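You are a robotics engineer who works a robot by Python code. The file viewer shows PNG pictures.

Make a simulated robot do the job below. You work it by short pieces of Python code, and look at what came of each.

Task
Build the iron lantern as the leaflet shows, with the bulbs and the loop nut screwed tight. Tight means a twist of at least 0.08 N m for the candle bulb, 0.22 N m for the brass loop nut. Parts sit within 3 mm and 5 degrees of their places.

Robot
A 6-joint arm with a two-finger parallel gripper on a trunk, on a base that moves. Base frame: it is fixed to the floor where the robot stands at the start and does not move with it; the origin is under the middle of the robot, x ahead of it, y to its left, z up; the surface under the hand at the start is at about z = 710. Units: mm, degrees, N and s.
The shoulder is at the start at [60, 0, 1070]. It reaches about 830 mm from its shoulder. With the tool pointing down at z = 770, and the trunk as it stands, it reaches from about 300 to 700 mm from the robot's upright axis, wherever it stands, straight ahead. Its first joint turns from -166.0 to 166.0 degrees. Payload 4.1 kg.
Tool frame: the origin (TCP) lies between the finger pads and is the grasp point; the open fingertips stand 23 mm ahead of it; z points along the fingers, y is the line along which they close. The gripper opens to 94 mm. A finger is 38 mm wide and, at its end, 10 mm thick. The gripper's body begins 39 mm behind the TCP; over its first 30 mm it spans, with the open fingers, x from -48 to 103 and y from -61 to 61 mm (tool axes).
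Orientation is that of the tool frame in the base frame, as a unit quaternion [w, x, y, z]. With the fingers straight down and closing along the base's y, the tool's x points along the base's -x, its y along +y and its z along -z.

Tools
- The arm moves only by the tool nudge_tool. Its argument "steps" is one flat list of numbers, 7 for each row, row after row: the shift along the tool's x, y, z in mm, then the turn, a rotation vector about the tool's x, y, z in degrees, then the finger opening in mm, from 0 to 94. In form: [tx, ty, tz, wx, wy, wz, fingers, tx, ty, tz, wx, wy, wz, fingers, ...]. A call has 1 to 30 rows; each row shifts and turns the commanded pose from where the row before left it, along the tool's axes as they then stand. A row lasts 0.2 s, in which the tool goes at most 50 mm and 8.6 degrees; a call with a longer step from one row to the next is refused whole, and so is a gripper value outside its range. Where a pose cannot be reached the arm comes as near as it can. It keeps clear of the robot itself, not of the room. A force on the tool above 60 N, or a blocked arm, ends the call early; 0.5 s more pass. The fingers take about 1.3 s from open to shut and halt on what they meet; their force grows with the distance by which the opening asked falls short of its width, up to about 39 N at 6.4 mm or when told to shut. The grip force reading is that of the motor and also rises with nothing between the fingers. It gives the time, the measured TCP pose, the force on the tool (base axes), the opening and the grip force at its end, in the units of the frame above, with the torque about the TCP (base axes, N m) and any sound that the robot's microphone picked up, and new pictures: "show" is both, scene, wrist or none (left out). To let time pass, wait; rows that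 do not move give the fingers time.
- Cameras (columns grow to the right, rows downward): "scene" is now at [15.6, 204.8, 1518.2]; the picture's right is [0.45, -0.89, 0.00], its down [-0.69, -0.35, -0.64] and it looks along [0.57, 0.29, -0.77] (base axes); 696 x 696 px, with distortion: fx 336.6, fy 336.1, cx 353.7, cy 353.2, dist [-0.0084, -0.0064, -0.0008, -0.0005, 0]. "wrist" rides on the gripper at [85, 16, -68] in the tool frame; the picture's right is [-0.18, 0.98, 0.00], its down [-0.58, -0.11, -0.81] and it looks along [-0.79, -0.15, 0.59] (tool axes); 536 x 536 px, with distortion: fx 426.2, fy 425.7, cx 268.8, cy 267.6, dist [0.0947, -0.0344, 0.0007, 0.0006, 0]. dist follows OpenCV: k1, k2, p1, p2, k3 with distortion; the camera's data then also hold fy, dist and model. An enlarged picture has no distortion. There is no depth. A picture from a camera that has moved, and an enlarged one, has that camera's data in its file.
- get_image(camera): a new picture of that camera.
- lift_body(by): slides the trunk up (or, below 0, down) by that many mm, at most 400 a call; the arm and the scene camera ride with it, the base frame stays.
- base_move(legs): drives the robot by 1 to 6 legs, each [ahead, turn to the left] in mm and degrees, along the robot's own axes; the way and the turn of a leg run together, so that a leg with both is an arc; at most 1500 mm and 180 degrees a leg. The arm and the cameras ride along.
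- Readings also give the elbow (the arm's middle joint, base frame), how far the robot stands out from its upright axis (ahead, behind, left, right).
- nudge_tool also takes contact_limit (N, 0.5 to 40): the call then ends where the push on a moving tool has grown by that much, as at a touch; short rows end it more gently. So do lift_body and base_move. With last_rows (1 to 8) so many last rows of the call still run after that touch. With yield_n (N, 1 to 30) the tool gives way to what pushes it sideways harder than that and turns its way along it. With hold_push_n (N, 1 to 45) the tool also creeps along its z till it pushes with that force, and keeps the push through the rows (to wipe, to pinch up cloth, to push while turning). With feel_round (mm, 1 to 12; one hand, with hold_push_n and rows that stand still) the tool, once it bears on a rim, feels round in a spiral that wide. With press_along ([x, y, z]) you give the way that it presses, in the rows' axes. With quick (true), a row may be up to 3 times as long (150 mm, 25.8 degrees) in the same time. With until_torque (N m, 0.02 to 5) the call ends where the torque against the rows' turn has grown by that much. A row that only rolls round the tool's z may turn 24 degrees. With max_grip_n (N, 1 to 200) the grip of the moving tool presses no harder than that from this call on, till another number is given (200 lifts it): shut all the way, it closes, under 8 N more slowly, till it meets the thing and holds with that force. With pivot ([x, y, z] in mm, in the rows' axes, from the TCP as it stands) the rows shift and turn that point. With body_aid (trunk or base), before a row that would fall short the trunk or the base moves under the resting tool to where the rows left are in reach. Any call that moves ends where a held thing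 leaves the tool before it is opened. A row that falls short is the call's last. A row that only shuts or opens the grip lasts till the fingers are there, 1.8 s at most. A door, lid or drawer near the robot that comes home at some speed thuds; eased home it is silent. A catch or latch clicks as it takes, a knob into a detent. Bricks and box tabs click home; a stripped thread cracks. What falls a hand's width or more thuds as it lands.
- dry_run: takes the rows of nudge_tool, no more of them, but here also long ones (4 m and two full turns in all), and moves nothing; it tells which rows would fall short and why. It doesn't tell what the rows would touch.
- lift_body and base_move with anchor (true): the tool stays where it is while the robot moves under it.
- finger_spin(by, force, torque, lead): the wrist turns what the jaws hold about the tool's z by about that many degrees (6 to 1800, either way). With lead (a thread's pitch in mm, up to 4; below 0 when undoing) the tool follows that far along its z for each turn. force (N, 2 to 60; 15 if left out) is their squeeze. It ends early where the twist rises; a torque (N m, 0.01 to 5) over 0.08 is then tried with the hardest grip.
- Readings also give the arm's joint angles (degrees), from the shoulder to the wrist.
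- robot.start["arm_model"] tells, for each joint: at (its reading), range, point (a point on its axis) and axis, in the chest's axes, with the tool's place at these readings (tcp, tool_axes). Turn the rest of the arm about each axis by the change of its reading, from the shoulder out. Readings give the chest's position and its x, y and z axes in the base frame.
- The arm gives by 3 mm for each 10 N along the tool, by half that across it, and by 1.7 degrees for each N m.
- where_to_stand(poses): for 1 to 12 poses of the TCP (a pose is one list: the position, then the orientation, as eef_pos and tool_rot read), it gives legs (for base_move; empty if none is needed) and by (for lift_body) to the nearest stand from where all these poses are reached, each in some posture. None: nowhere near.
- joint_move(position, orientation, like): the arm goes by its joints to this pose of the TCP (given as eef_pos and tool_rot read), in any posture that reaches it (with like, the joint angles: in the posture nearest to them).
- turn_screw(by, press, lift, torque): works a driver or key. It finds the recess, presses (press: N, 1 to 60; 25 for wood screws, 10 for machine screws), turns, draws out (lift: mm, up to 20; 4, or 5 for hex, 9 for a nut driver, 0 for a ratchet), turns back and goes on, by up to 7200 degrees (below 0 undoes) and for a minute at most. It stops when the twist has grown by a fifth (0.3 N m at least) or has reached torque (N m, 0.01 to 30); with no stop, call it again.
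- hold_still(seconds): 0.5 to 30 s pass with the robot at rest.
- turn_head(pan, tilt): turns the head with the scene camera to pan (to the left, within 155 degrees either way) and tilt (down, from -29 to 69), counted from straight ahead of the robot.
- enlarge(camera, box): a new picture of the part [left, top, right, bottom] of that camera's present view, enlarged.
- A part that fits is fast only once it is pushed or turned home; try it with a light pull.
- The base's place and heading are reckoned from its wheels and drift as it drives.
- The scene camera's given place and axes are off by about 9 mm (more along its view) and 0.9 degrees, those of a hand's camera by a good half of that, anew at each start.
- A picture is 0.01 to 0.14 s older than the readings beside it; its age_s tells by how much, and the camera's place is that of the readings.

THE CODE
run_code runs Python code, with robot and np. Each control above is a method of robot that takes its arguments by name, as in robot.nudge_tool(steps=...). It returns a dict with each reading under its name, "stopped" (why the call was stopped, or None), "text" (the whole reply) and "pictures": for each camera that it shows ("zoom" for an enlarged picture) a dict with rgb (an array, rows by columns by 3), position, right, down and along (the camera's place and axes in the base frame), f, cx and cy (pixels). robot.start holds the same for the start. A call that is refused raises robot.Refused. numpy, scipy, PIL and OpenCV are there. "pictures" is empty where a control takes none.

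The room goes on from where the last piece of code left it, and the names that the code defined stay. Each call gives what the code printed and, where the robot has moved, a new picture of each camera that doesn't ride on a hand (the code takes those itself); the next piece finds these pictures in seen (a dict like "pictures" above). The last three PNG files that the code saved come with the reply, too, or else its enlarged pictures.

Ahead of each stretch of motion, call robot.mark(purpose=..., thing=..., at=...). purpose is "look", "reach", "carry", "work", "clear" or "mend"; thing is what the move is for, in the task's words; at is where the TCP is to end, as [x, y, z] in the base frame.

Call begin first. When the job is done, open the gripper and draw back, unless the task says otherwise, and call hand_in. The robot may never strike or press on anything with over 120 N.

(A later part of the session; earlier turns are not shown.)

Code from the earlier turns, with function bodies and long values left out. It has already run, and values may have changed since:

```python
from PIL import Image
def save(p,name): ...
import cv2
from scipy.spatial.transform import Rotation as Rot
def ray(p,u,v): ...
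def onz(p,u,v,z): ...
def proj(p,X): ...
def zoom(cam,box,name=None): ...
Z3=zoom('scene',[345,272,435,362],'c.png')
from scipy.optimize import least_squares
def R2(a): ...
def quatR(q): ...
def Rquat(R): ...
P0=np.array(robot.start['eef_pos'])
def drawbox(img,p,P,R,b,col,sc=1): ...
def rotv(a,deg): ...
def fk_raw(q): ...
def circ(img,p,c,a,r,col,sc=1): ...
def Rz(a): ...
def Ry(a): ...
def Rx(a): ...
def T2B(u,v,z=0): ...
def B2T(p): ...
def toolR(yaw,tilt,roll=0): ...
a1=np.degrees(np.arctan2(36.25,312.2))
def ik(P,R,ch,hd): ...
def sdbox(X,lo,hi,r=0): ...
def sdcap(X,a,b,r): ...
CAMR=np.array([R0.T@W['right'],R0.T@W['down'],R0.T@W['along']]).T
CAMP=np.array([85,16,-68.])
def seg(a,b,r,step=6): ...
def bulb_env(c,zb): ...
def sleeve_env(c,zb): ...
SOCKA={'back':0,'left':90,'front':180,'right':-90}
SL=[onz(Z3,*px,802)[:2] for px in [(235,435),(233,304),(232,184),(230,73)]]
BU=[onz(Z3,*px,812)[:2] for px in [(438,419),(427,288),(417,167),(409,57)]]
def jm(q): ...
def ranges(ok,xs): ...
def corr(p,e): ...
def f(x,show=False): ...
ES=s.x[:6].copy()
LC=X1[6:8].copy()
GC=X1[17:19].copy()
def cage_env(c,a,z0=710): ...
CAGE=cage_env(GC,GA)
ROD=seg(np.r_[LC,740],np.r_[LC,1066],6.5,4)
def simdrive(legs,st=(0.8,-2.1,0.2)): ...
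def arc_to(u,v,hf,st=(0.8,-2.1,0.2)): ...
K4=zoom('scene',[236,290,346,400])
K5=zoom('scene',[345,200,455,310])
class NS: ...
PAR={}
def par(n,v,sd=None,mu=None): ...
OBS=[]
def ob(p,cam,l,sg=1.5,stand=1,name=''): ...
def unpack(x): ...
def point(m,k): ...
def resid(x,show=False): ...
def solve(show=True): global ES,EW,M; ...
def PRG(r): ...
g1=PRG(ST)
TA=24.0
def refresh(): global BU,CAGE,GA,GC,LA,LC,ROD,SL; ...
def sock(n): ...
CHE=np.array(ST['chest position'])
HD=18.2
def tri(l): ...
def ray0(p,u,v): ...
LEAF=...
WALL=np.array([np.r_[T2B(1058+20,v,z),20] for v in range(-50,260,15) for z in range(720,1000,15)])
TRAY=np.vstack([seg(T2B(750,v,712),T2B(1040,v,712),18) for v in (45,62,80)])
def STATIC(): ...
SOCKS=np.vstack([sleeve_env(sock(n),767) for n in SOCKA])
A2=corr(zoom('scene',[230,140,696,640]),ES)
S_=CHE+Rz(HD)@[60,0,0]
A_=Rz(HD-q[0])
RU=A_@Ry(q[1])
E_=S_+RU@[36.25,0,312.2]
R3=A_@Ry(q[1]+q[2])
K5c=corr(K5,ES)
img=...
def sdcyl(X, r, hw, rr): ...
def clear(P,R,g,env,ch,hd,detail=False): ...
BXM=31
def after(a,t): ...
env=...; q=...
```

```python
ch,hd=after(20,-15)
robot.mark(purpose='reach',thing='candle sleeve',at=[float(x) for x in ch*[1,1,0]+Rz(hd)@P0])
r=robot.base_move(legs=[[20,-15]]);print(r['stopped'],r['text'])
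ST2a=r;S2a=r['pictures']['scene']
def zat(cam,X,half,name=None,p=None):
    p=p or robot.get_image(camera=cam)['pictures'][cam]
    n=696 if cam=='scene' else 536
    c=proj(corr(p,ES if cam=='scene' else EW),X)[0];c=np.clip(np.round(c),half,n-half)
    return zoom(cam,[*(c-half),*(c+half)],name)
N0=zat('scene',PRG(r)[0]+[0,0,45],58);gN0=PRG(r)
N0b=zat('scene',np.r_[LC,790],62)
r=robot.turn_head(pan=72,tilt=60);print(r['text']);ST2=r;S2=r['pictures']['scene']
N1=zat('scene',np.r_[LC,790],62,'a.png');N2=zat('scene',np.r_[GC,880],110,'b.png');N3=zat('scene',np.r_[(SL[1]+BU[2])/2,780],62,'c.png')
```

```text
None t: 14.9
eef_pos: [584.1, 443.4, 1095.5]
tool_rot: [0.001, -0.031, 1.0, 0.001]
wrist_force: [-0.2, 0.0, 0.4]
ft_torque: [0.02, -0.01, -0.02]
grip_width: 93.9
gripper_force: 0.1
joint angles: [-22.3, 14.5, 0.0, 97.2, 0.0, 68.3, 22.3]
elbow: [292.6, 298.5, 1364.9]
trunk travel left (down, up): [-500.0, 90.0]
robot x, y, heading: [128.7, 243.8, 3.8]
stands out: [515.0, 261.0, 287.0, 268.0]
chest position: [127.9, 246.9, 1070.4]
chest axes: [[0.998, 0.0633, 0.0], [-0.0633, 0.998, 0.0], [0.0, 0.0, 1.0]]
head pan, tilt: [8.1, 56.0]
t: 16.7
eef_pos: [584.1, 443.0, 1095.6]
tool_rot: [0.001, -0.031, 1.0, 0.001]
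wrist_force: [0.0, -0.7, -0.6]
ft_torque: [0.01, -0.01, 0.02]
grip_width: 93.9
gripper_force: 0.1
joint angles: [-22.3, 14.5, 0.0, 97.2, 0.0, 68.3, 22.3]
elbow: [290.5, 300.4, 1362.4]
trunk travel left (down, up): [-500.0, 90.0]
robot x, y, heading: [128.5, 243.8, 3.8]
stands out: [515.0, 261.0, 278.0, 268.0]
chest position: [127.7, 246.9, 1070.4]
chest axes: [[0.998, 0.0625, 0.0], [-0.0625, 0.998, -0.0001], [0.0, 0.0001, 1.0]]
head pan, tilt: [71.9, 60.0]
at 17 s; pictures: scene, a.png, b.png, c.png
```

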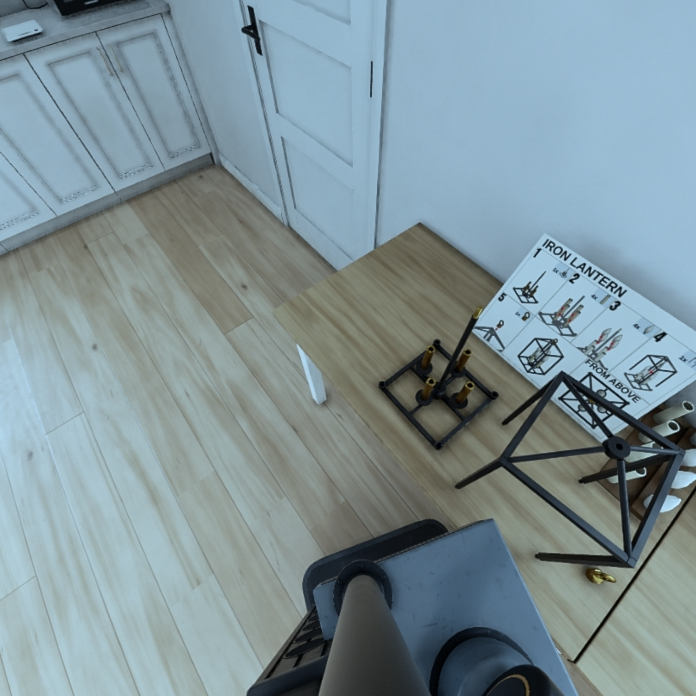

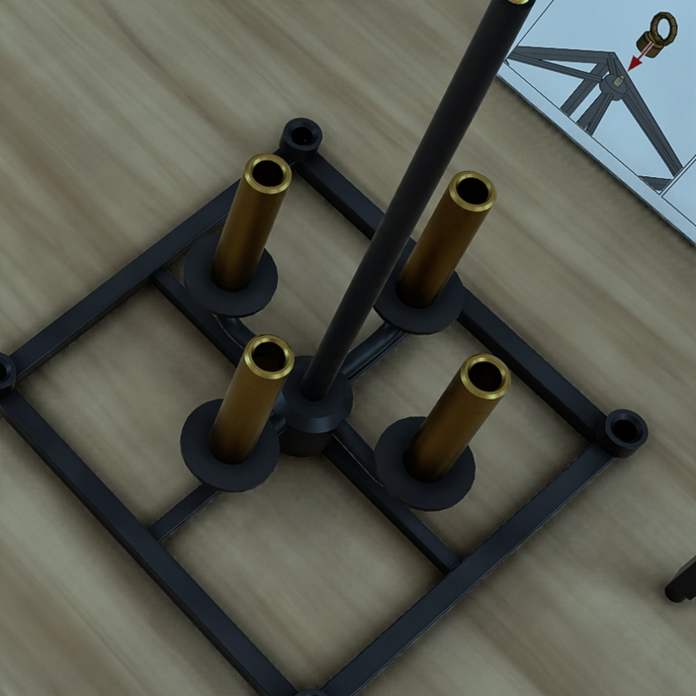

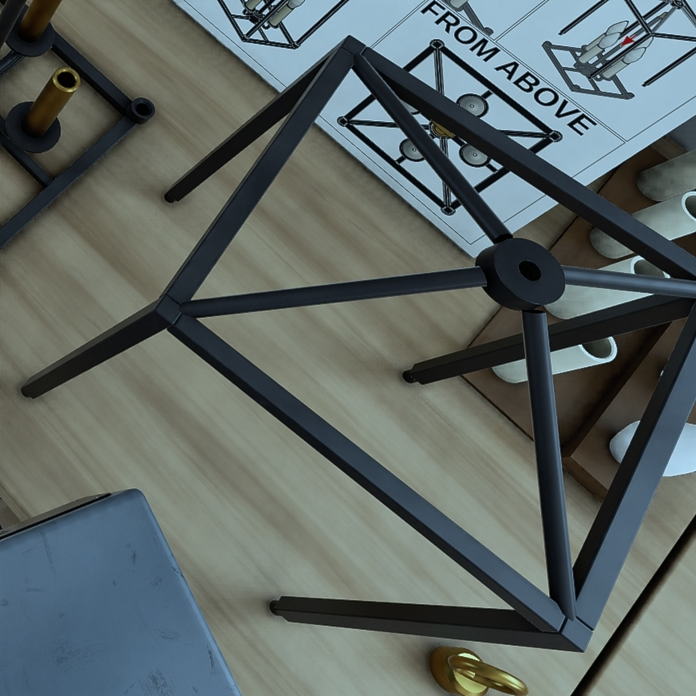

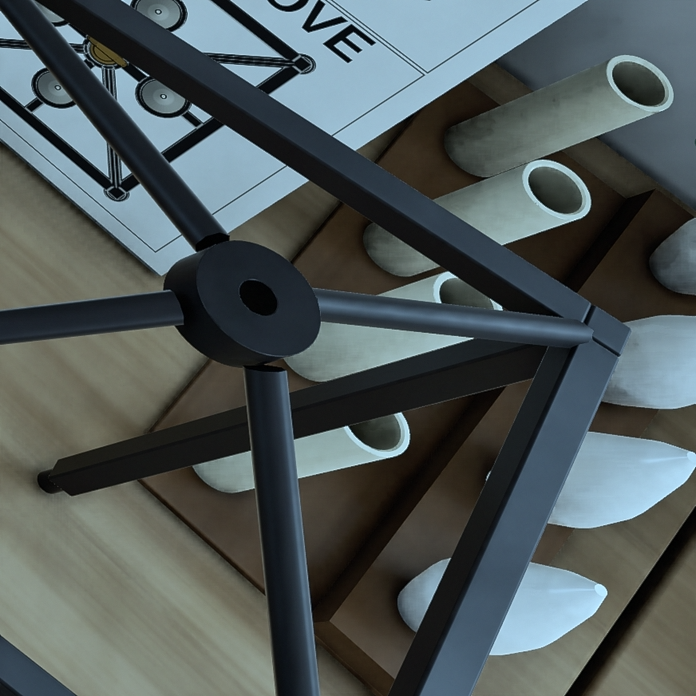

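```python
save(N0,'a.png');save(N0b,'b.png')
W2=robot.get_image(camera='wrist')['pictures']['wrist']
W2a=zat('wrist',np.r_[(SL[2]+BU[2])/2,790],130,'c.png',W2)
```

```text
at 17 s; pictures: a.png, b.png, c.png
```

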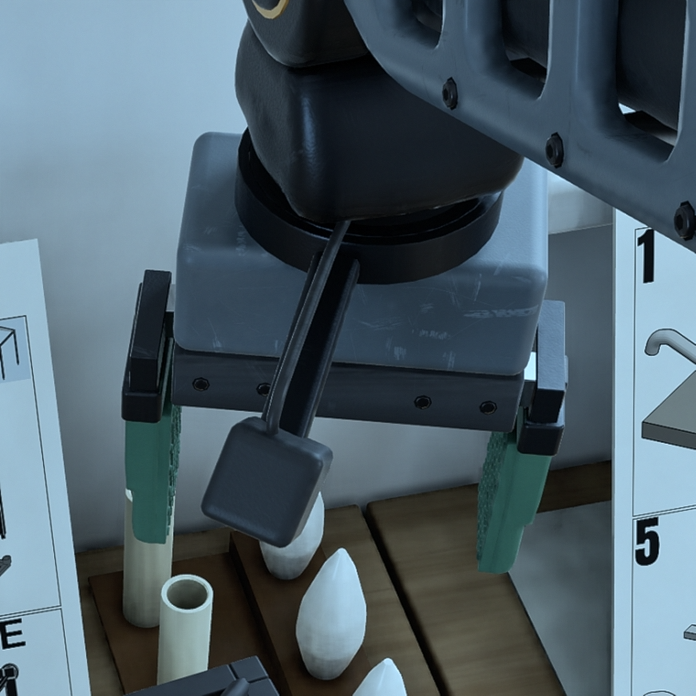

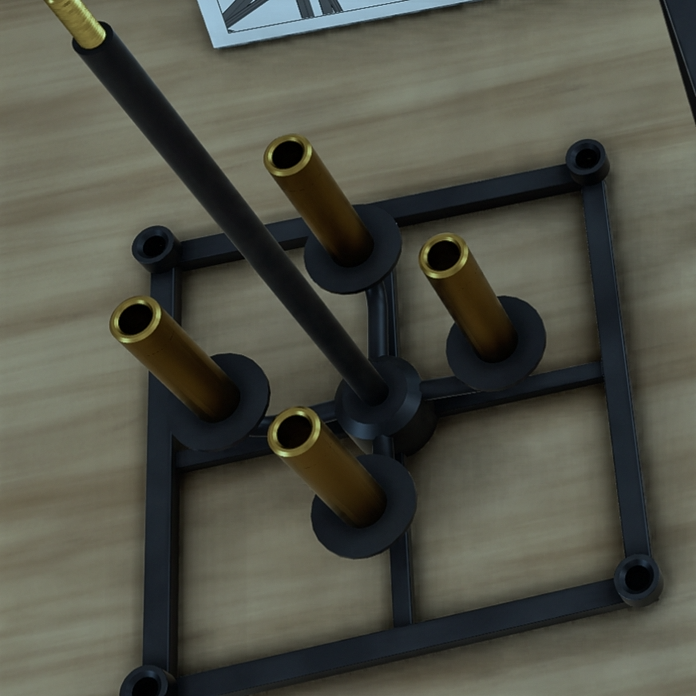

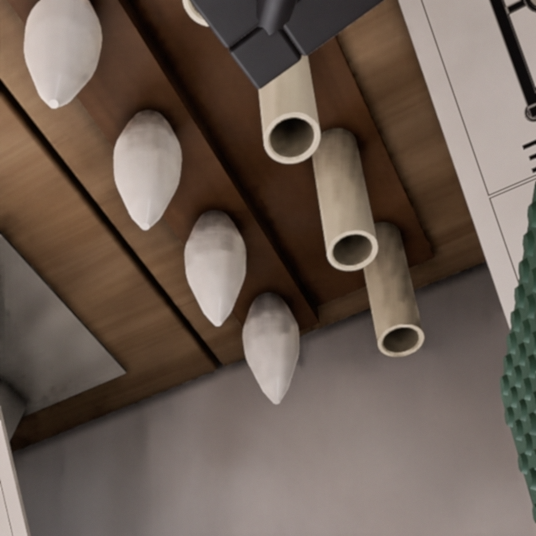

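```python
def resid(x,show=False):
    m=unpack(x);res=[]
    for o in OBS:
        X=np.array([point(m,k) for k,_ in o['l']])
        if o['stand']<2:
            dr=m.dr if o['stand']==0 else m.dr1
            X=(X-[111,242,0])@Rz(dr[3]).T+[111,242,0]+dr[:3]
        if 'pe' in o: X=X+getattr(m,o['pe'])*(1 if o['cam']=='s' else -1)
        d=proj(corr(o['p'],m.ES if o['cam']=='s' else m.EW),X)-np.array([q for _,q in o['l']])
        if show and (show is True or o['name'] in show): print(o['name'],d.ravel().round(1))
        res.append((d/o['sg']).ravel())
    for n,d in PAR.items():
        if d['sd'] is not None: res.append((np.atleast_1d(getattr(m,n))-d['mu'])/d['sd'])
    return np.concatenate(res)
def solve(show=True,pars=None):
    global M,ES,EW
    s=least_squares(resid,np.concatenate([d['v'] for d in PAR.values()]),loss='soft_l1',f_scale=2.0,x_scale='jac',max_nfev=25)
    sd=np.sqrt(np.diag(np.linalg.pinv(s.jac.T@s.jac)));i=0
    if show: resid(s.x,show)
    for n,d in PAR.items():
        k=len(d['v']);d['v']=s.x[i:i+k].copy()
        if show and (pars is None or n in pars): print(n,d['v'],'+-',sd[i:i+k].round(1),end='; ')
        i+=k
    M=unpack(s.x);ES=M.ES;EW=M.EW;print()
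par('dr1',np.zeros(4),[5,5,.5,1])
for n in ('p0','p1','p2'): par(n,np.zeros(3),.6)
for o in OBS:
    if o['name'] in('G1','G1f','HA1'): o['stand']=2;o['pe']='p0'
    if o['name'] in('K5','K5f'): o['stand']=2;o['pe']='p1'
    if o['name'] in('W1bf','W1cf','W1'): o['stand']=2
    if o['name'] in('W1a','W1b'): o['pe']='p1'
def ob2(p,cam,l,sg,name,pe=None):
    ob(p,cam,l,sg,2,name)
    if pe:
        OBS[-1]['pe']=pe
        if pe not in PAR: par(pe,np.zeros(3),.6)
ob2(N0,'s',[(('screw',gN0,0),(201,384)),(('screw',gN0,2),(423,402)),(('screw',gN0,3),(488,407))],1,'N0','p2')
ob2(N0,'s',[(('ftip',gN0,1,1),(164,543)),(('ftip',gN0,1,-1),(478,571))],3,'N0f','p2')
ob2(N0,'s',[(('sl',2),(187,594)),(('bu',2),(341,550)),(('bu',1),(388,661))],1.2,'N0s')
ob2(N0b,'s',[(('cup',-1,-1),(638,578)),(('cup',1,1),(154,245)),(('cup',1,-1),(587,158)),(('sock','back'),(288,155)),(('sock','left'),(135,319)),(('sock','front'),(294,432)),(('sock','right'),(443,256)),(('dish','front'),(363,505)),(('dish','right'),(496,342)),(('dish','back'),(353,247)),(('rod',),(93,38))],1,'N0b')
ob2(N1,'s',[(('cup',1,1),(301,135)),(('cup',1,-1),(626,430)),(('sock','back'),(472,191)),(('sock','left'),(268,174)),(('sock','front'),(269,357)),(('sock','right'),(485,376)),(('dish','front'),(230,444)),(('dish','right'),(425,462)),(('dish','left'),(231,274)),(('foot',1,1),(676,593))],1,'N1')
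ob2(N2,'s',[(('foot',-1,1),(28,391)),(('foot',-1,-1),(276,607)),(('foot',1,-1),(409,376)),(('cor',-1,1),(169,310)),(('cor',-1,-1),(577,634)),(('cor',1,1),(353,45)),(('hub',),(529,270))],1,'N2')
ob2(N3,'s',[(('sl',2),(556,189)),(('sl',3),(640,84)),(('hub',),(258,297)),(('ocor',1,-1),(630,329)),(('bu',0),(599,591)),(('bu',1),(693,459)),(('foot',1,-1),(49,482))],1.3,'N3')
ob2(W2a,'w',[(('sl',1),(292,138)),(('sl',2),(353,250)),(('sl',3),(401,340)),(('bu',0),(54,104)),(('bu',1),(144,227)),(('bu',2),(218,324)),(('bu',3),(277,402)),(('ocor',1,-1),(257,89))],1.2,'W2a','p2')
solve(['N0','N0f','N0s','N0b','N1','N2','N3','W2a','W1a','W1b'])
refresh();CHE=np.array([127.8,246.9,1070.4]);HD=3.6
print(ik(*PRG(ST2)[:2],CHE,HD),[B2T(np.r_[x,0])[:2] for x in SL+BU+[LC,GC,M.t1]])
```

```text
W1a [-0.3  0.8  1.5  1.5  0.7  1.7  0.1  0.7  1.3  1.4  2.6 -2.1]
W1b [0.5 5.2]
N0 [ 0.1 -0.1  0.6  1.   0.9  1.7]
N0f [0.9 0.7 0.5 1.8]
N0s [-0.3 -0.3  0.1  0.7 -0.1  0.3]
N0b [-0.6 -1.  -0.4  0.  -1.  -0.8 -0.3 -0.2  0.6  0.   0.3 -0.9  0.3 -0.7  1.1 -0.  -0.1  0.1 -0.2  1.  -0.   0.6]
N1 [ 1.2 -0.2 -0.3 -0.5  0.4  0.  -0.5 -0.3 -0.1 -0.3  0.2  0.3 -0.5  0.5 -0.6  0.7 -0.8  0.2 -1.1 -0.8]
N2 [-0.7 -0.1  0.7  0.6 -0.2  0.3  0.3 -0.2 -0.  -1.6  0.6  0.6  0.7  0.3]
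N3 [ 0.   0.4 -0.9 -1.   0.5 -0.1  0.5 -1.1  2.4 -1.2  0.4 -2.  -0.8 -0.8]
W2a [-0.6 -0.2 -1.   0.3 -0.6  0.5 -0.9 -1.4  0.7 -1.5 -0.4 -1.  -0.9 -0.4 -1.8 -0.7]
ES [ -0.51  -0.47   0.63  -4.91  -2.   -16.85] +- [0.  0.  0.  0.3 0.5 0.7]; EW [ 0.36 -0.25 -0.62  3.94 -0.85 -0.1 ] +- [0.  0.1 0.1 0.2 0.6 1.1]; dr [-17.06   7.63   0.09   0.5 ] +- [0.5 0.7 0.3 0. ]; LC [353.57 751.68] +- [0.8 0.9]; LA [24.12] +- [0.1]; h [100.07] +- [0.2]; r [57.97] +- [0.2]; zs [858.63] +- [1.7]; zc [731.76] +- [2.]; zr [1044.86] +- [1.4]; zt [1072.17] +- [1.4]; zd [769.28] +- [1.9]; zT [709.55] +- [1.9]; GC [451.34 493.5 ] +- [0.9 0.3]; GA [32.16] +- [0.1]; zf [989.81] +- [1.4]; zh [1048.45] +- [1.3]; bw [4.87] +- [0.2]; S0 [660.64 450.44] +- [1.4 0.5]; SA [24.31] +- [0.1]; sp [71.68] +- [0.3]; sw [76.67] +- [0.5]; zsl [804.24] +- [1.8]; zbu [814.67] +- [1.8]; bo [-0.1  -0.06 -0.04 -0.07  0.22  0.16  0.03  0.01] +- [0.4 0.4 0.4 0.4 0.5 0.4 0.5 0.5]; t1 [688.14 526.82] +- [1.7 1. ]; t2 [674.42 347.59] +- [1.6 0.9]; fx [18.43] +- [0.5]; fy [0.94] +- [0.3]; fz [22.55] +- [0.6]; scr [ 25.82  39.39  21.67 -48.45] +- [1.  0.1 0.1 1. ]; dr1 [-0.73  0.89 -0.1  -0.52] +- [0.3 0.3 0.3 0. ]; p0 [ 0.12 -0.69  0.46] +- [0.5 0.3 0.5]; p1 [ 0.74 -1.53 -1.34] +- [0.6 0.4 0.6]; p2 [-0.5  -0.8   0.43] +- [0.5 0.4 0.5]; 
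(array([-22.26,  14.59,  97.09,   0.06,  68.16,  22.28]), np.float64(484.36784225768315)) [array([786.74, 142.79]), array([858.42, 143.18]), array([930.1 , 143.57]), array([1001.78,  143.96]), array([787.05,  66.11]), array([858.77,  66.47]), array([930.79,  66.96]), array([1002.23,   67.3 ]), array([628.74, 542.89]), array([613.04, 267.25]), array([842.93, 201.38])]
at 17 s; pictures: none, as the robot has not moved
```

```python
from scipy.ndimage import map_coordinates,gaussian_filter1d
def samp(p,X):
    q=proj(p,X);return np.stack([map_coordinates(p['rgb'][:,:,c].astype(float),[q[:,1],q[:,0]],order=1,mode='nearest') for c in range(3)],1)
def rect(p,C,e1,e2,half,n=400,gam=.7):
    t=np.linspace(-half,half,n);U,V=np.meshgrid(t,t)
    return (255*(samp(p,np.array(C)+U.reshape(-1,1)*np.array(e1)+V.reshape(-1,1)*np.array(e2))/255)**gam).reshape(n,n,3).astype(np.uint8)
def top(p,C,half=20,rs=(),n=400):
    im=rect(p,C,T2B(0,-1),T2B(-1,0),half,n).copy()
    for r_ in rs:
        for a in range(0,360,30): cv2.ellipse(im,(int((n-1)/2*16),)*2,(int(r_/half*(n-1)/2*16),)*2,0,a,a+10,(255,0,0),1,cv2.LINE_AA,4)
    return im
ims=[top(corr(N1,ES),point(M,('sock','front')),20,(6,9)),top(corr(N0,ES),point(M,('sl',2)),20,(10,13)),top(corr(N3,ES),point(M,('hub',)),20,(4.5,16))]
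ims2=[top(corr(N1,ES),point(M,('cup',1,-1)),20,(4.5,9)),top(corr(Z3,ES),(point(M,('sl',0))-[111,242,0])@Rz(M.dr[3]).T+[111,242,0]+M.dr[:3],20,(10,13)),top(corr(K4,ES),(point(M,('rod',))-[111,242,0])@Rz(M.dr1[3]).T+[111,242,0]+M.dr1[:3],20,(4,6))]
Image.fromarray(np.vstack([np.hstack(ims),np.hstack(ims2)])).save('a.png')
```

```text
at 17 s; pictures: a.png
```

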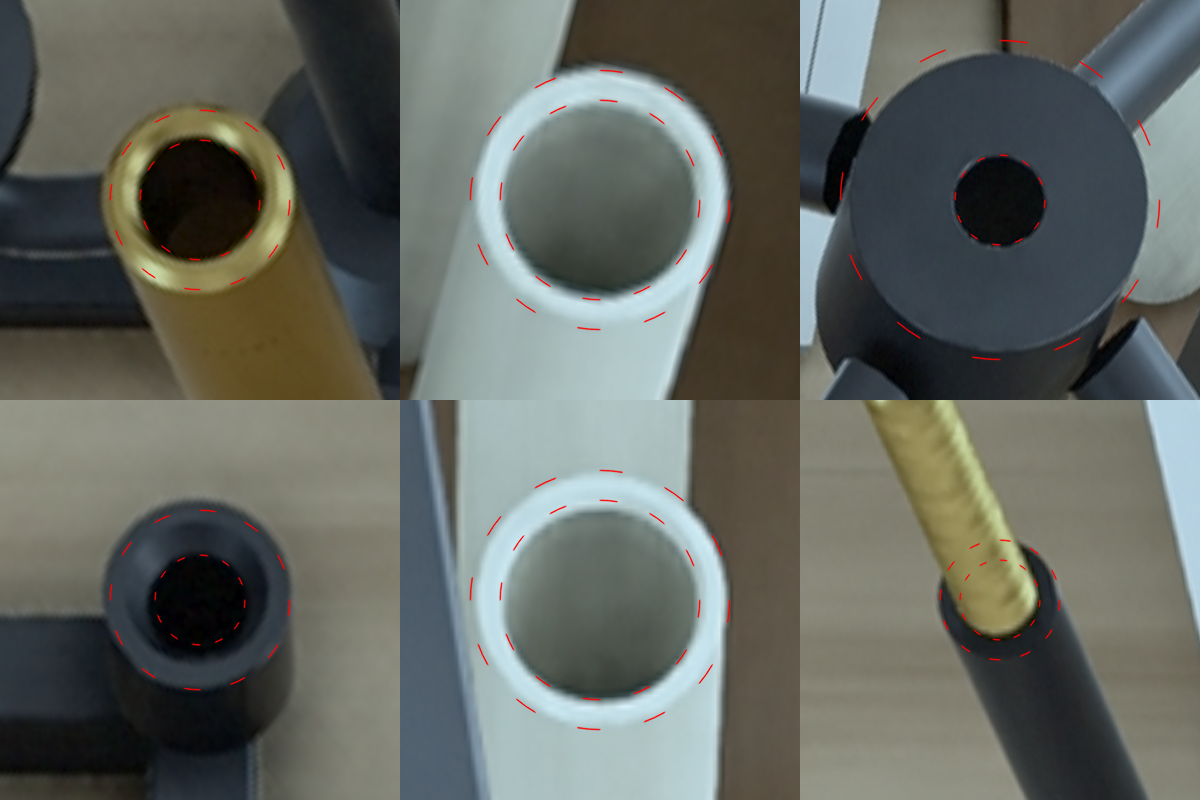

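```python
def PR(w): return np.array(w[:3],float),toolR(TA+w[3],w[4],w[5])@(Rx(w[7]) if len(w)>7 else np.eye(3))
def Wp(xy,z,yaw,tilt,g,roll=0): return np.array([xy[0],xy[1],z,yaw,tilt,roll,g],float)
def ang(Ra,Rb): return np.degrees(np.linalg.norm(Rot.from_matrix(Ra.T@Rb).as_rotvec()))
def plan(ws,blend=40,v=44,w=8.0,ramp=2.0):
    ws=[np.array(x,float) for x in ws]
    dist=lambda a,b:max(np.linalg.norm(a[:3]-b[:3]),np.linalg.norm((a-b)[3:6])*v/w,1e-6)
    bl=blend if hasattr(blend,'__len__') else [blend]*(len(ws)-2)
    pts=[ws[0]]
    def line(b):
        a=pts[-1];n=int(dist(a,b)/3)+1;pts.extend([a+(b-a)*t for t in np.linspace(0,1,n+1)[1:]])
    for i in range(1,len(ws)-1):
        a,b,c=ws[i-1:i+2];A=b+(a-b)*min(.5 if i>1 else .9,bl[i-1]/dist(a,b));C=b+(c-b)*min(.5 if i<len(ws)-2 else .9,bl[i-1]/dist(b,c))
        line(A);pts.extend([(1-t)**2*A+2*t*(1-t)*b+t*t*C for t in np.linspace(0,1,25)[1:]])
    line(ws[-1]);pts=np.array(pts);Rs=[PR(p)[1] for p in pts]
    s=np.r_[0,np.cumsum([max(np.linalg.norm(pts[i+1,:3]-pts[i,:3])/v,ang(Rs[i],Rs[i+1])/w,1e-9) for i in range(len(pts)-1)])]
    n=max(2,int(np.ceil(s[-1]+ramp*.9)));k=np.arange(n)+.5
    sp=np.minimum(1,np.minimum(k+.15,n-k+.15)/max(ramp,1e-6));sp=sp/sp.sum()*s[-1]
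    while sp.max()>1.03: n+=1;k=np.arange(n)+.5;sp=np.minimum(1,np.minimum(k+.15,n-k+.15)/max(ramp,1e-6));sp=sp/sp.sum()*s[-1]
    return np.array([[np.interp(t,s,pts[:,j]) for j in range(pts.shape[1])] for t in np.cumsum(sp)]),pts
def check(pts,env,held=None,every=3,label=''):
    best=(1e9,);hb=(1e9,);Dm=0;jmin=99;q6=[]
    for i in list(range(0,len(pts),every))+[len(pts)-1]:
        P,R=PR(pts[i]);c,k,q,D=clear(P,R,max(pts[i][6],0),env,CHE,HD);Dm=max(Dm,D);jmin=min(jmin,jm(q))
        if q is not None:q6.append(q[5])
        if c<best[0]: best=(round(c,1),k,B2T(P).round())
        if held is not None:
            H=P+held[:,:3]@R.T;c=(np.linalg.norm(H[:,None]-env[None,:,:3],axis=2)-held[:,3:]-env[None,:,3]).min()
            if c<hb[0]: hb=(round(float(c),1),B2T(P).round())
    print(label,'clear',best,'held',hb if held is not None else '-','reach',round(Dm),'jointmargin',round(jmin),'q6',round(q6[0]),round(q6[-1]),'maxjump',round(np.abs(np.diff(q6)).max()))
    return min(best[0],hb[0]),Dm,jmin
CMD=[np.array(ST2['eef_pos']),toolR(3.58,0)];CUR=np.r_[CMD[0],3.58-TA,0,0,94];LAST=ST2
def rows_for(ps):
    P,R=CMD;out=[]
    for w in ps:
        P2,R2_=PR(w);out.append(np.r_[R.T@(P2-P),np.degrees(Rot.from_matrix(R.T@R2_).as_rotvec()),np.clip(w[6],0,94)]);P,R=P2,R2_
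    return np.array(out)
def report(r):
    P,R,g=PRG(r)
    ex={k:v for k,v in r.items() if k not in ST2 and k!='pictures'}
    print(f"t={r['t']} stop={r['stopped']} P={P} err={P-CMD[0]} rot={np.degrees(Rot.from_matrix(R@CMD[1].T).as_rotvec())} F={r['wrist_force']} T={r['ft_torque']} g={g}/{r['gripper_force']} chest={r['chest position'][2]}",ex or '')
def run(ps,quiet=False,**kw):
    global CMD,CUR,LAST
    ps=np.atleast_2d(ps);n=len(ps);nch=-(-n//30);sz=-(-n//nch)
    for i in range(0,n,sz):
        c=ps[i:i+sz];r=robot.nudge_tool(steps=[float(round(x,4)) for x in rows_for(c).ravel()],**kw);LAST=r
        CMD=list(PR(c[-1]));CUR=c[-1].copy()
        if not quiet or r['stopped']: report(r)
        if r['stopped']:
            P,R,g=PRG(r);CMD=[P,R];CUR[:3]=P
            B=toolR(0,CUR[4],CUR[5]);Q=R@B.T;y=np.degrees(np.arctan2(Q[1,0]-Q[0,1],Q[0,0]+Q[1,1]))-TA
            CUR[3]+= (y-CUR[3]+180)%360-180
            break
    return r
def mark(p,t,w): robot.mark(purpose=p,thing=t,at=[float(x) for x in w[:3]])
SLV=[0,1,2,3];BUL=[0,1,2,3];ONS=[];ONB=[]
def ENV(xs=None,xb=None,xk=None):
    l=[STATIC()]+[sleeve_env(SL[i],714) for i in SLV if i!=xs]+[bulb_env(BU[i],733) for i in BUL if i!=xb]
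    l+=[sleeve_env(sock(n),768) for n in SOCKA if n!=xk]+[bulb_env(sock(n),860) for n in ONB if n!=xk]
    return np.vstack(l)
def heldpts(w,env): P,R=PR(w);return np.c_[(env[:,:3]-P)@R,env[:,3]]
def UV(u,v): return T2B(u,v)[:2]
for yw in (35,45,55):
    pk=Wp(SL[0],788,yw,15,44)
    ps,pts=plan([CUR,Wp(SL[0]+UV(45,-22),1075,yw-25,10,70),Wp(SL[0]+UV(32,-14),930,yw,15,44),Wp(SL[0]+UV(2,-2),850,yw,15,44)],blend=60)
    check(pts,ENV(),label=f'in {yw} {len(ps)}');check(plan([ps[-1],pk])[1],ENV(xs=0),label='down')
for yw in (130,140,150,160,170):
    check(plan([Wp(sock('back'),950,yw,15,36),Wp(sock('back'),842,yw,15,36)])[1],ENV(xk='back'),label=f'back {yw}')
```

```text
in 35 12 clear (15.0, 'body', array([789., 141., 850.])) held - reach 545 jointmargin 47 q6 22 -57 maxjump 4
down clear (12.2, 'body', array([787., 143., 788.])) held - reach 490 jointmargin 49 q6 -57 -63 maxjump 1
in 45 13 clear (18.7, 'body', array([789., 141., 850.])) held - reach 548 jointmargin 47 q6 22 -69 maxjump 4
down clear (15.8, 'body', array([787., 143., 788.])) held - reach 495 jointmargin 51 q6 -69 -75 maxjump 1
in 55 14 clear (20.1, 'body', array([789., 141., 850.])) held - reach 551 jointmargin 47 q6 22 -80 maxjump 4
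down clear (17.3, 'body', array([787., 143., 788.])) held - reach 502 jointmargin 52 q6 -80 -85 maxjump 1
back 130 clear (11.8, 'body', array([687., 543., 842.])) held - reach 571 jointmargin 53 q6 -99 -103 maxjump 0
back 140 clear (16.7, 'finger', array([687., 543., 845.])) held - reach 578 jointmargin 49 q6 -108 -112 maxjump 0
back 150 clear (20.0, 'finger', array([687., 543., 842.])) held - reach 586 jointmargin 45 q6 -117 -120 maxjump 0
back 160 clear (24.1, 'finger', array([687., 543., 845.])) held - reach 593 jointmargin 42 q6 -125 -128 maxjump 0
back 170 clear (27.8, 'fore', array([687., 543., 845.])) held - reach 600 jointmargin 36 q6 -134 -136 maxjump 0
at 17 s; pictures: none, as the robot has not moved
```

```python
pk=Wp(SL[0],788,48,15,44)
ps,pts=plan([CUR,Wp(SL[0]+UV(45,-22),1075,23,10,70),Wp(SL[0]+UV(32,-14),930,48,15,44),Wp(SL[0]+UV(1,-1),845,48,15,44)],blend=60)
check(pts,ENV())
print(robot.dry_run(steps=[float(x) for x in rows_for(ps).ravel()])['text'])
mark('reach','candle sleeve',pk)
r=run(ps,show='wrist');print(r['joint angles'],ik(*PRG(r)[:2],CHE,HD))
W3=r['pictures']['wrist'];g3=PRG(r);save(W3,'a.png')
Image.fromarray(top(corr(W3,EW),point(M,('sl',0)),25,(10,12.5),500)).save('b.png')
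```

```text
clear (17.9, 'body', array([788., 142., 845.])) held - reach 549 jointmargin 47 q6 22 -73 maxjump 4
every row is in reach
t=19.7 stop=None P=[662.7 450.6 844. ] err=[ 0.74  0.67 -1.  ] rot=[-0.15  0.27 -0.1 ] F=[0.3, -0.1, 0.0] T=[-0.03, -0.01, 0.01] g=44.1/0.0 chest=1070.4 {"joints allow a turn about the tool's z of": [240.0, -100.0]}
[-15.1, 46.3, 0.0, 96.1, 23.7, 30.9, -72.9] (array([-15.16,  46.62,  95.44,  23.41,  31.26, -72.49]), np.float64(490.63867935840426))
at 20 s; pictures: scene, a.png, b.png
```

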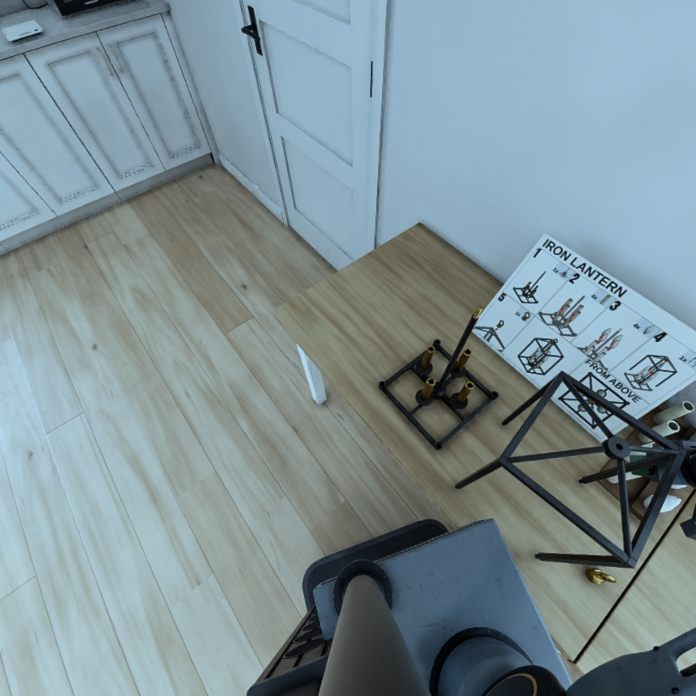

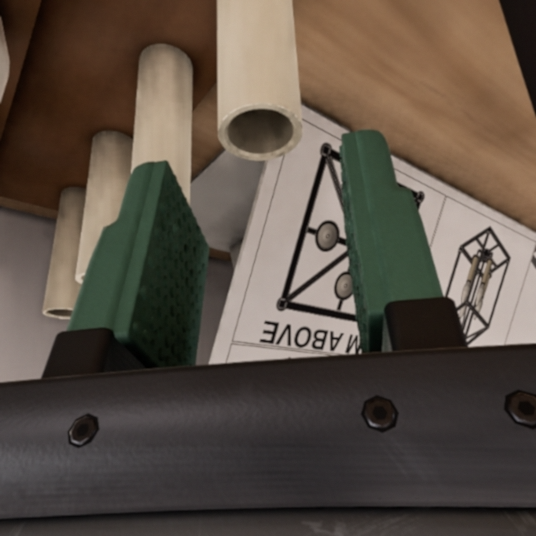

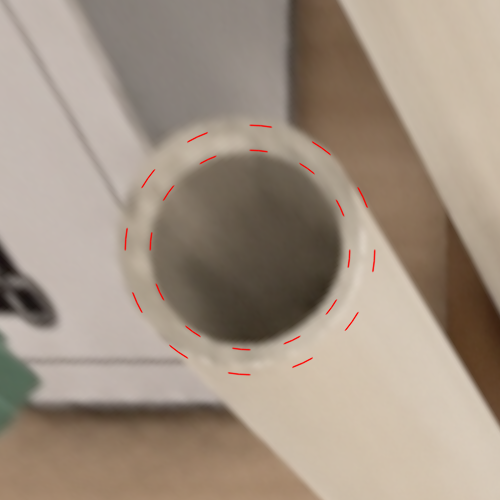

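```python
def report(r):
    P,R,g=PRG(r)
    ex={k:v for k,v in r.items() if k not in ST2 and k!='pictures' and not k.startswith('joints allow')}
    print(f"t={r['t']} stop={r['stopped']} P={P} err={P-CMD[0]} rot={np.degrees(Rot.from_matrix(R@CMD[1].T).as_rotvec())} F={r['wrist_force']} T={r['ft_torque']} g={g}/{r['gripper_force']} chest={r['chest position'][2]}",ex or '')
def setg(w,g): w=np.array(w,float).copy();w[6]=g;return w
def dz(w,d): w=np.array(w,float).copy();w[2]+=d;return w
pk=Wp(SL[0]+UV(0.2,0.4)-[0.7,0.7],789,48,15,44)
ps,pts=plan([CUR,pk],v=25)
r=run(ps,show='wrist');W4=r['pictures']['wrist'];g4=PRG(r)
r=run([setg(pk,0)],max_grip_n=15,show='wrist');W5=r['pictures']['wrist'];g5=PRG(r)
Image.fromarray(np.hstack([W4['rgb'],W5['rgb']])).save('a.png')
```

```text
t=21.0 stop=None P=[660.5 449.5 788.6] err=[ 0.54 -0.68 -0.4 ] rot=[-0.15  0.27 -0.1 ] F=[0.7, 0.5, 0.2] T=[0.0, 0.0, -0.03] g=44.1/0.2 chest=1070.4 
t=22.6 stop=None P=[659.7 449.7 789.5] err=[-0.26 -0.48  0.5 ] rot=[-0.15  0.27 -0.1 ] F=[-0.4, -0.3, 0.7] T=[0.01, -0.02, -0.03] g=24.7/14.4 chest=1070.4 {'mean force': [-0.07, -0.25, 0.28]}
at 23 s; pictures: scene, a.png
```

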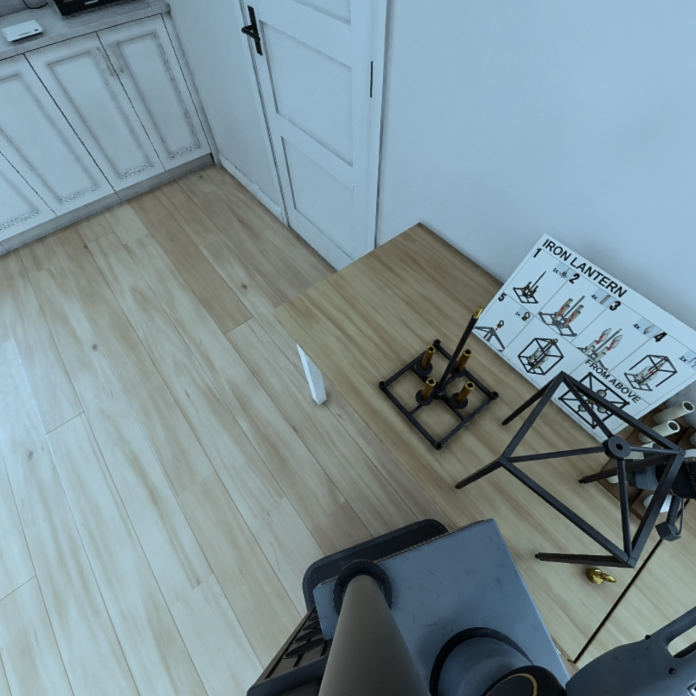

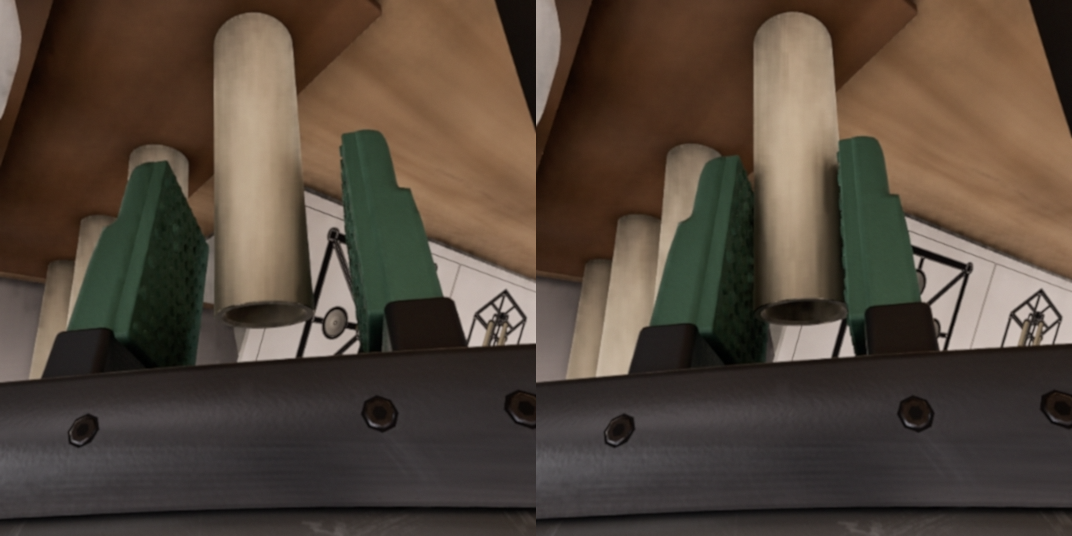

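```python
SLV.remove(0)
held=heldpts(CUR,sleeve_env(SL[0],720))
def safe(pts,env,held=None,cmin=7,label=''):
    c,D,j=check(pts,env,held,label=label)
    assert c>=cmin and D<649 and j>2,'not safe'
tg=Wp(sock('back'),945,150,15,0)
ps,pts=plan([setg(CUR,25),Wp(SL[0]+UV(4,-2),860,48,15,25),Wp(SL[0]+UV(35,-10),1075,62,15,25),Wp(UV(760,330),1105,110,15,25),Wp(sock('back')+UV(40,-5),1075,148,15,25),Wp(sock('back')+UV(3,0),985,150,15,25),setg(tg,25)],blend=[30,70,90,60,25])
safe(pts[12:],ENV(xk='back'),held)
ps[:,6]=0;print(len(ps))
mark('carry','candle sleeve',Wp(sock('back'),844,0,0,0))
r=run(ps,show='wrist');W6=r['pictures']['wrist'];g6=PRG(r);save(W6,'a.png')
W6a=zoom('wrist',[180,0,340,160],'b.png')
N6=zat('scene',np.r_[sock('back'),900],56,'c.png')
```

```text
clear (18.4, 'body', array([788., 142., 824.])) held (37.9, array([687., 543., 945.])) reach 621 jointmargin 27 q6 -75 -117 maxjump 2
22
t=27.4 stop=None P=[405.8 775.4 944.7] err=[-0.67  0.02 -0.3 ] rot=[-0.2   0.2   0.02] F=[0.2, -0.2, -0.4] T=[0.02, 0.0, -0.03] g=24.5/14.7 chest=1070.4
at 27 s; pictures: scene, a.png, b.png, c.png
```

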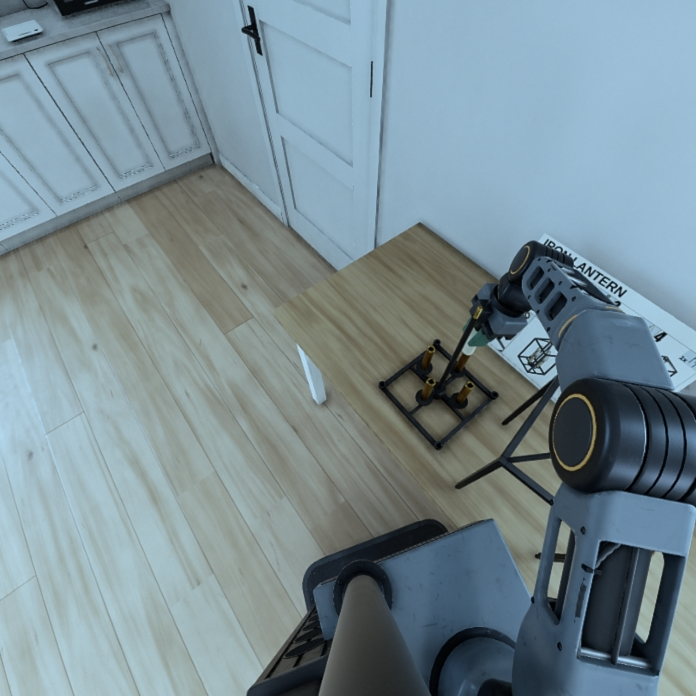

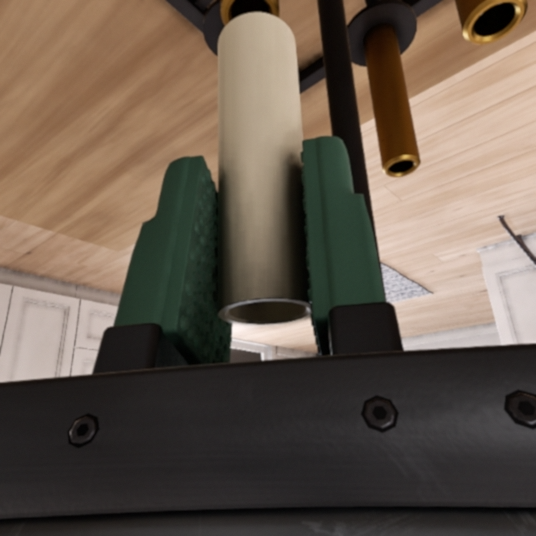

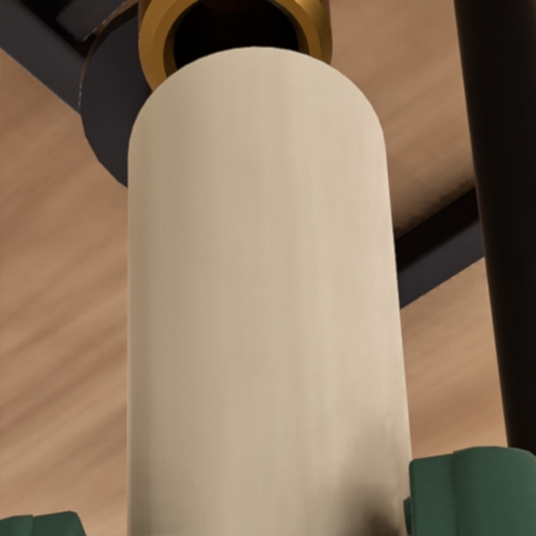

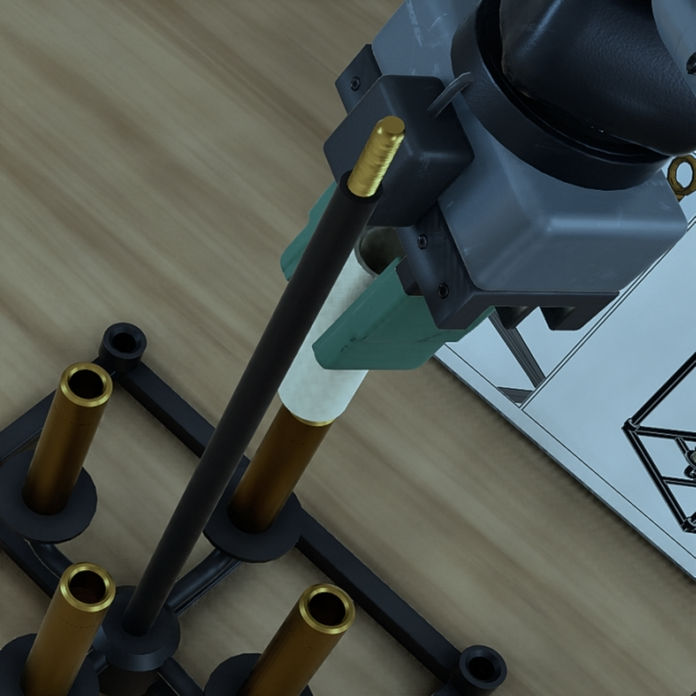

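```python
_clear0=clear
def clear(P,R,g,env,ch,hd,detail=False):
    m,q,D=_clear0(P,R,g,env,ch,hd,True)
    Xt=(env[:,:3]-P)@R
    m['box']=float((np.minimum(sdbox(Xt,(-49,-18,-80),(-25,18,-41),2),sdcap(Xt,np.array([-42,0,-80.]),np.array([-35,0,-100.]),4))-env[:,3]).min())
    if detail: return m,q,D
    k=min(m,key=m.get);return m[k],k,q,D
def arc(p,C,a,r,a0,a1,n=16):
    # angle 0 = side nearest to the camera
    e=p['position']-C;e=e-a*(e@a);e/=np.linalg.norm(e);g=np.cross(a,e);t=np.radians(np.linspace(a0,a1,n))[:,None]
    return C+r*(np.cos(t)*e+np.sin(t)*g)
def sil(p,C,a,r,h0,h1,sgn,n=12):
    e=p['position']-C;e=e-a*(e@a);d=np.linalg.norm(e);e/=d;g=np.cross(a,e);t=np.arccos(r/d)*sgn
    return C+r*(np.cos(t)*e+np.sin(t)*g)+np.linspace(h0,h1,n)[:,None]*a
def snap(p,X,k):
    q=proj(p,X);t=np.gradient(q,axis=0);n=np.c_[-t[:,1],t[:,0]];n/=np.linalg.norm(n,axis=1)[:,None]
    s=np.arange(-k-3,k+3.01,.25);Q=q[:,None]+s[None,:,None]*n[:,None];im=p['rgb'].astype(float)
    V=np.stack([map_coordinates(im[:,:,c],[Q[...,1],Q[...,0]],order=1,mode='nearest') for c in range(3)],2)
    G=np.linalg.norm(gaussian_filter1d(V,3.5,axis=1,order=1),axis=2);G[:,:12]=0;G[:,-12:]=0;j=G.argmax(1)
    H=im.shape[0];ok=(q.min(1)>3)&(q.max(1)<H-4)&(G.max(1)>.5)&(j>12)&(j<len(s)-13)
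    return q+s[j][:,None]*n,n,ok
def edgefit(model,x0,prior=None,ks=(12,6,3),name=None):
    x=np.array(x0,float)
    for k in ks:
        E=[snap(p,X,k) for p,X in model(x)]
        def f(x):
            o=[(((proj(p,X)-e)*n).sum(1))[ok] for (p,X),(e,n,ok) in zip(model(x),E)]
            return np.concatenate(o+([(x-np.array(x0))/np.array(prior)] if prior is not None else []))
        s=least_squares(f,x,loss='soft_l1',f_scale=.7);x=s.x
    ims={}
    for (p,X),(e,n,ok) in zip(model(x),E):
        im=ims.setdefault(id(p['rgb']),p['rgb'].copy())
        for u in proj(p,X): cv2.circle(im,(int(u[0]*16),int(u[1]*16)),20,(255,0,0),-1,cv2.LINE_AA,4)
    if name: Image.fromarray(np.hstack([np.pad(i,((0,696-i.shape[0]),(0,0),(0,0))) for i in ims.values()])).save(name)
    return x,float(np.median(np.abs(s.fun))),np.sqrt(np.diag(np.linalg.pinv(s.jac.T@s.jac)))
UP=np.array([0,0,1.])
def axis(tx,ty): a=np.array([np.radians(tx),np.radians(ty),1]);return a/np.linalg.norm(a)
pw,pz,pn=corr(W6,EW),corr(W6a,EW),corr(N6,ES)
def mod(x):
    C=x[:3];a=axis(*x[3:5]);r_,L=x[5:7]
    return [(pz,arc(pz,C,a,r_,-80,80,24)),(pz,sil(pz,C,a,r_,3,35,1)),(pz,sil(pz,C,a,r_,3,35,-1)),(pw,arc(pw,C+L*a,a,r_,120,240)),(pw,sil(pw,C,a,r_,30,48,1,6)),
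            (pn,arc(pn,C,a,r_,-55,85,20)),(pn,sil(pn,C,a,r_,2,20,1,8))]
x,e,sd=edgefit(mod,[*g6[0][:2],g6[0][2]-75,0,0,12.5,90],[3,3,3,2,2,.2,2],name='a.png');print('sleeve bottom',x,e,sd,'socket',sock('back'),M.zs,'diff',x[:2]-sock('back'),'rel tcp',x[:3]-g6[0])
XS=x
def mods(x):
    o=[]
    for n in('left','front'):
        C=np.r_[sock(n),M.zs]+x[:3];o+=[(pw,arc(pw,C-[0,0,x[4]],UP,x[3],100,260)),(pw,sil(pw,C,UP,x[3],-30,-4,1,8)),(pw,sil(pw,C,UP,x[3],-30,-4,-1,8))]
    C=np.r_[sock('back'),M.zs]+x[:3];o+=[(pz,sil(pz,C,UP,x[3],-8,-2,1,8)),(pz,sil(pz,C,UP,x[3],-8,-2,-1,8))]
    return o
print('sockets by wrist',edgefit(mods,[0,0,0,9.5,1.5],[3,3,2,.3,.3],ks=(8,4,3),name='b.png'))
img=N6['rgb'].copy();drawbox(img,pn,g6[0],g6[1],(-49,-25,-18,18,-80,-41),(255,0,0));drawbox(img,pn,g6[0],g6[1],(-31,30,-48,48,-92,-40),(0,255,0));Image.fromarray(img).save('c.png')
```

```text
sleeve bottom [404.37 776.17 867.94  -1.55  -0.34  12.75  89.71] 0.5211919066720656 [0.17 0.11 0.16 1.05 0.43 0.08 0.26] socket [406.47 775.38] 858.6320719545153 diff [-2.11  0.8 ] rel tcp [ -1.43   0.77 -76.76]
sockets by wrist (array([-0.13, -0.57,  0.45,  9.32,  1.49]), 0.25893882539940044, array([0.41, 0.1 , 0.5 , 0.13, 0.3 ]))
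at 27 s; pictures: a.png, b.png, c.png
```

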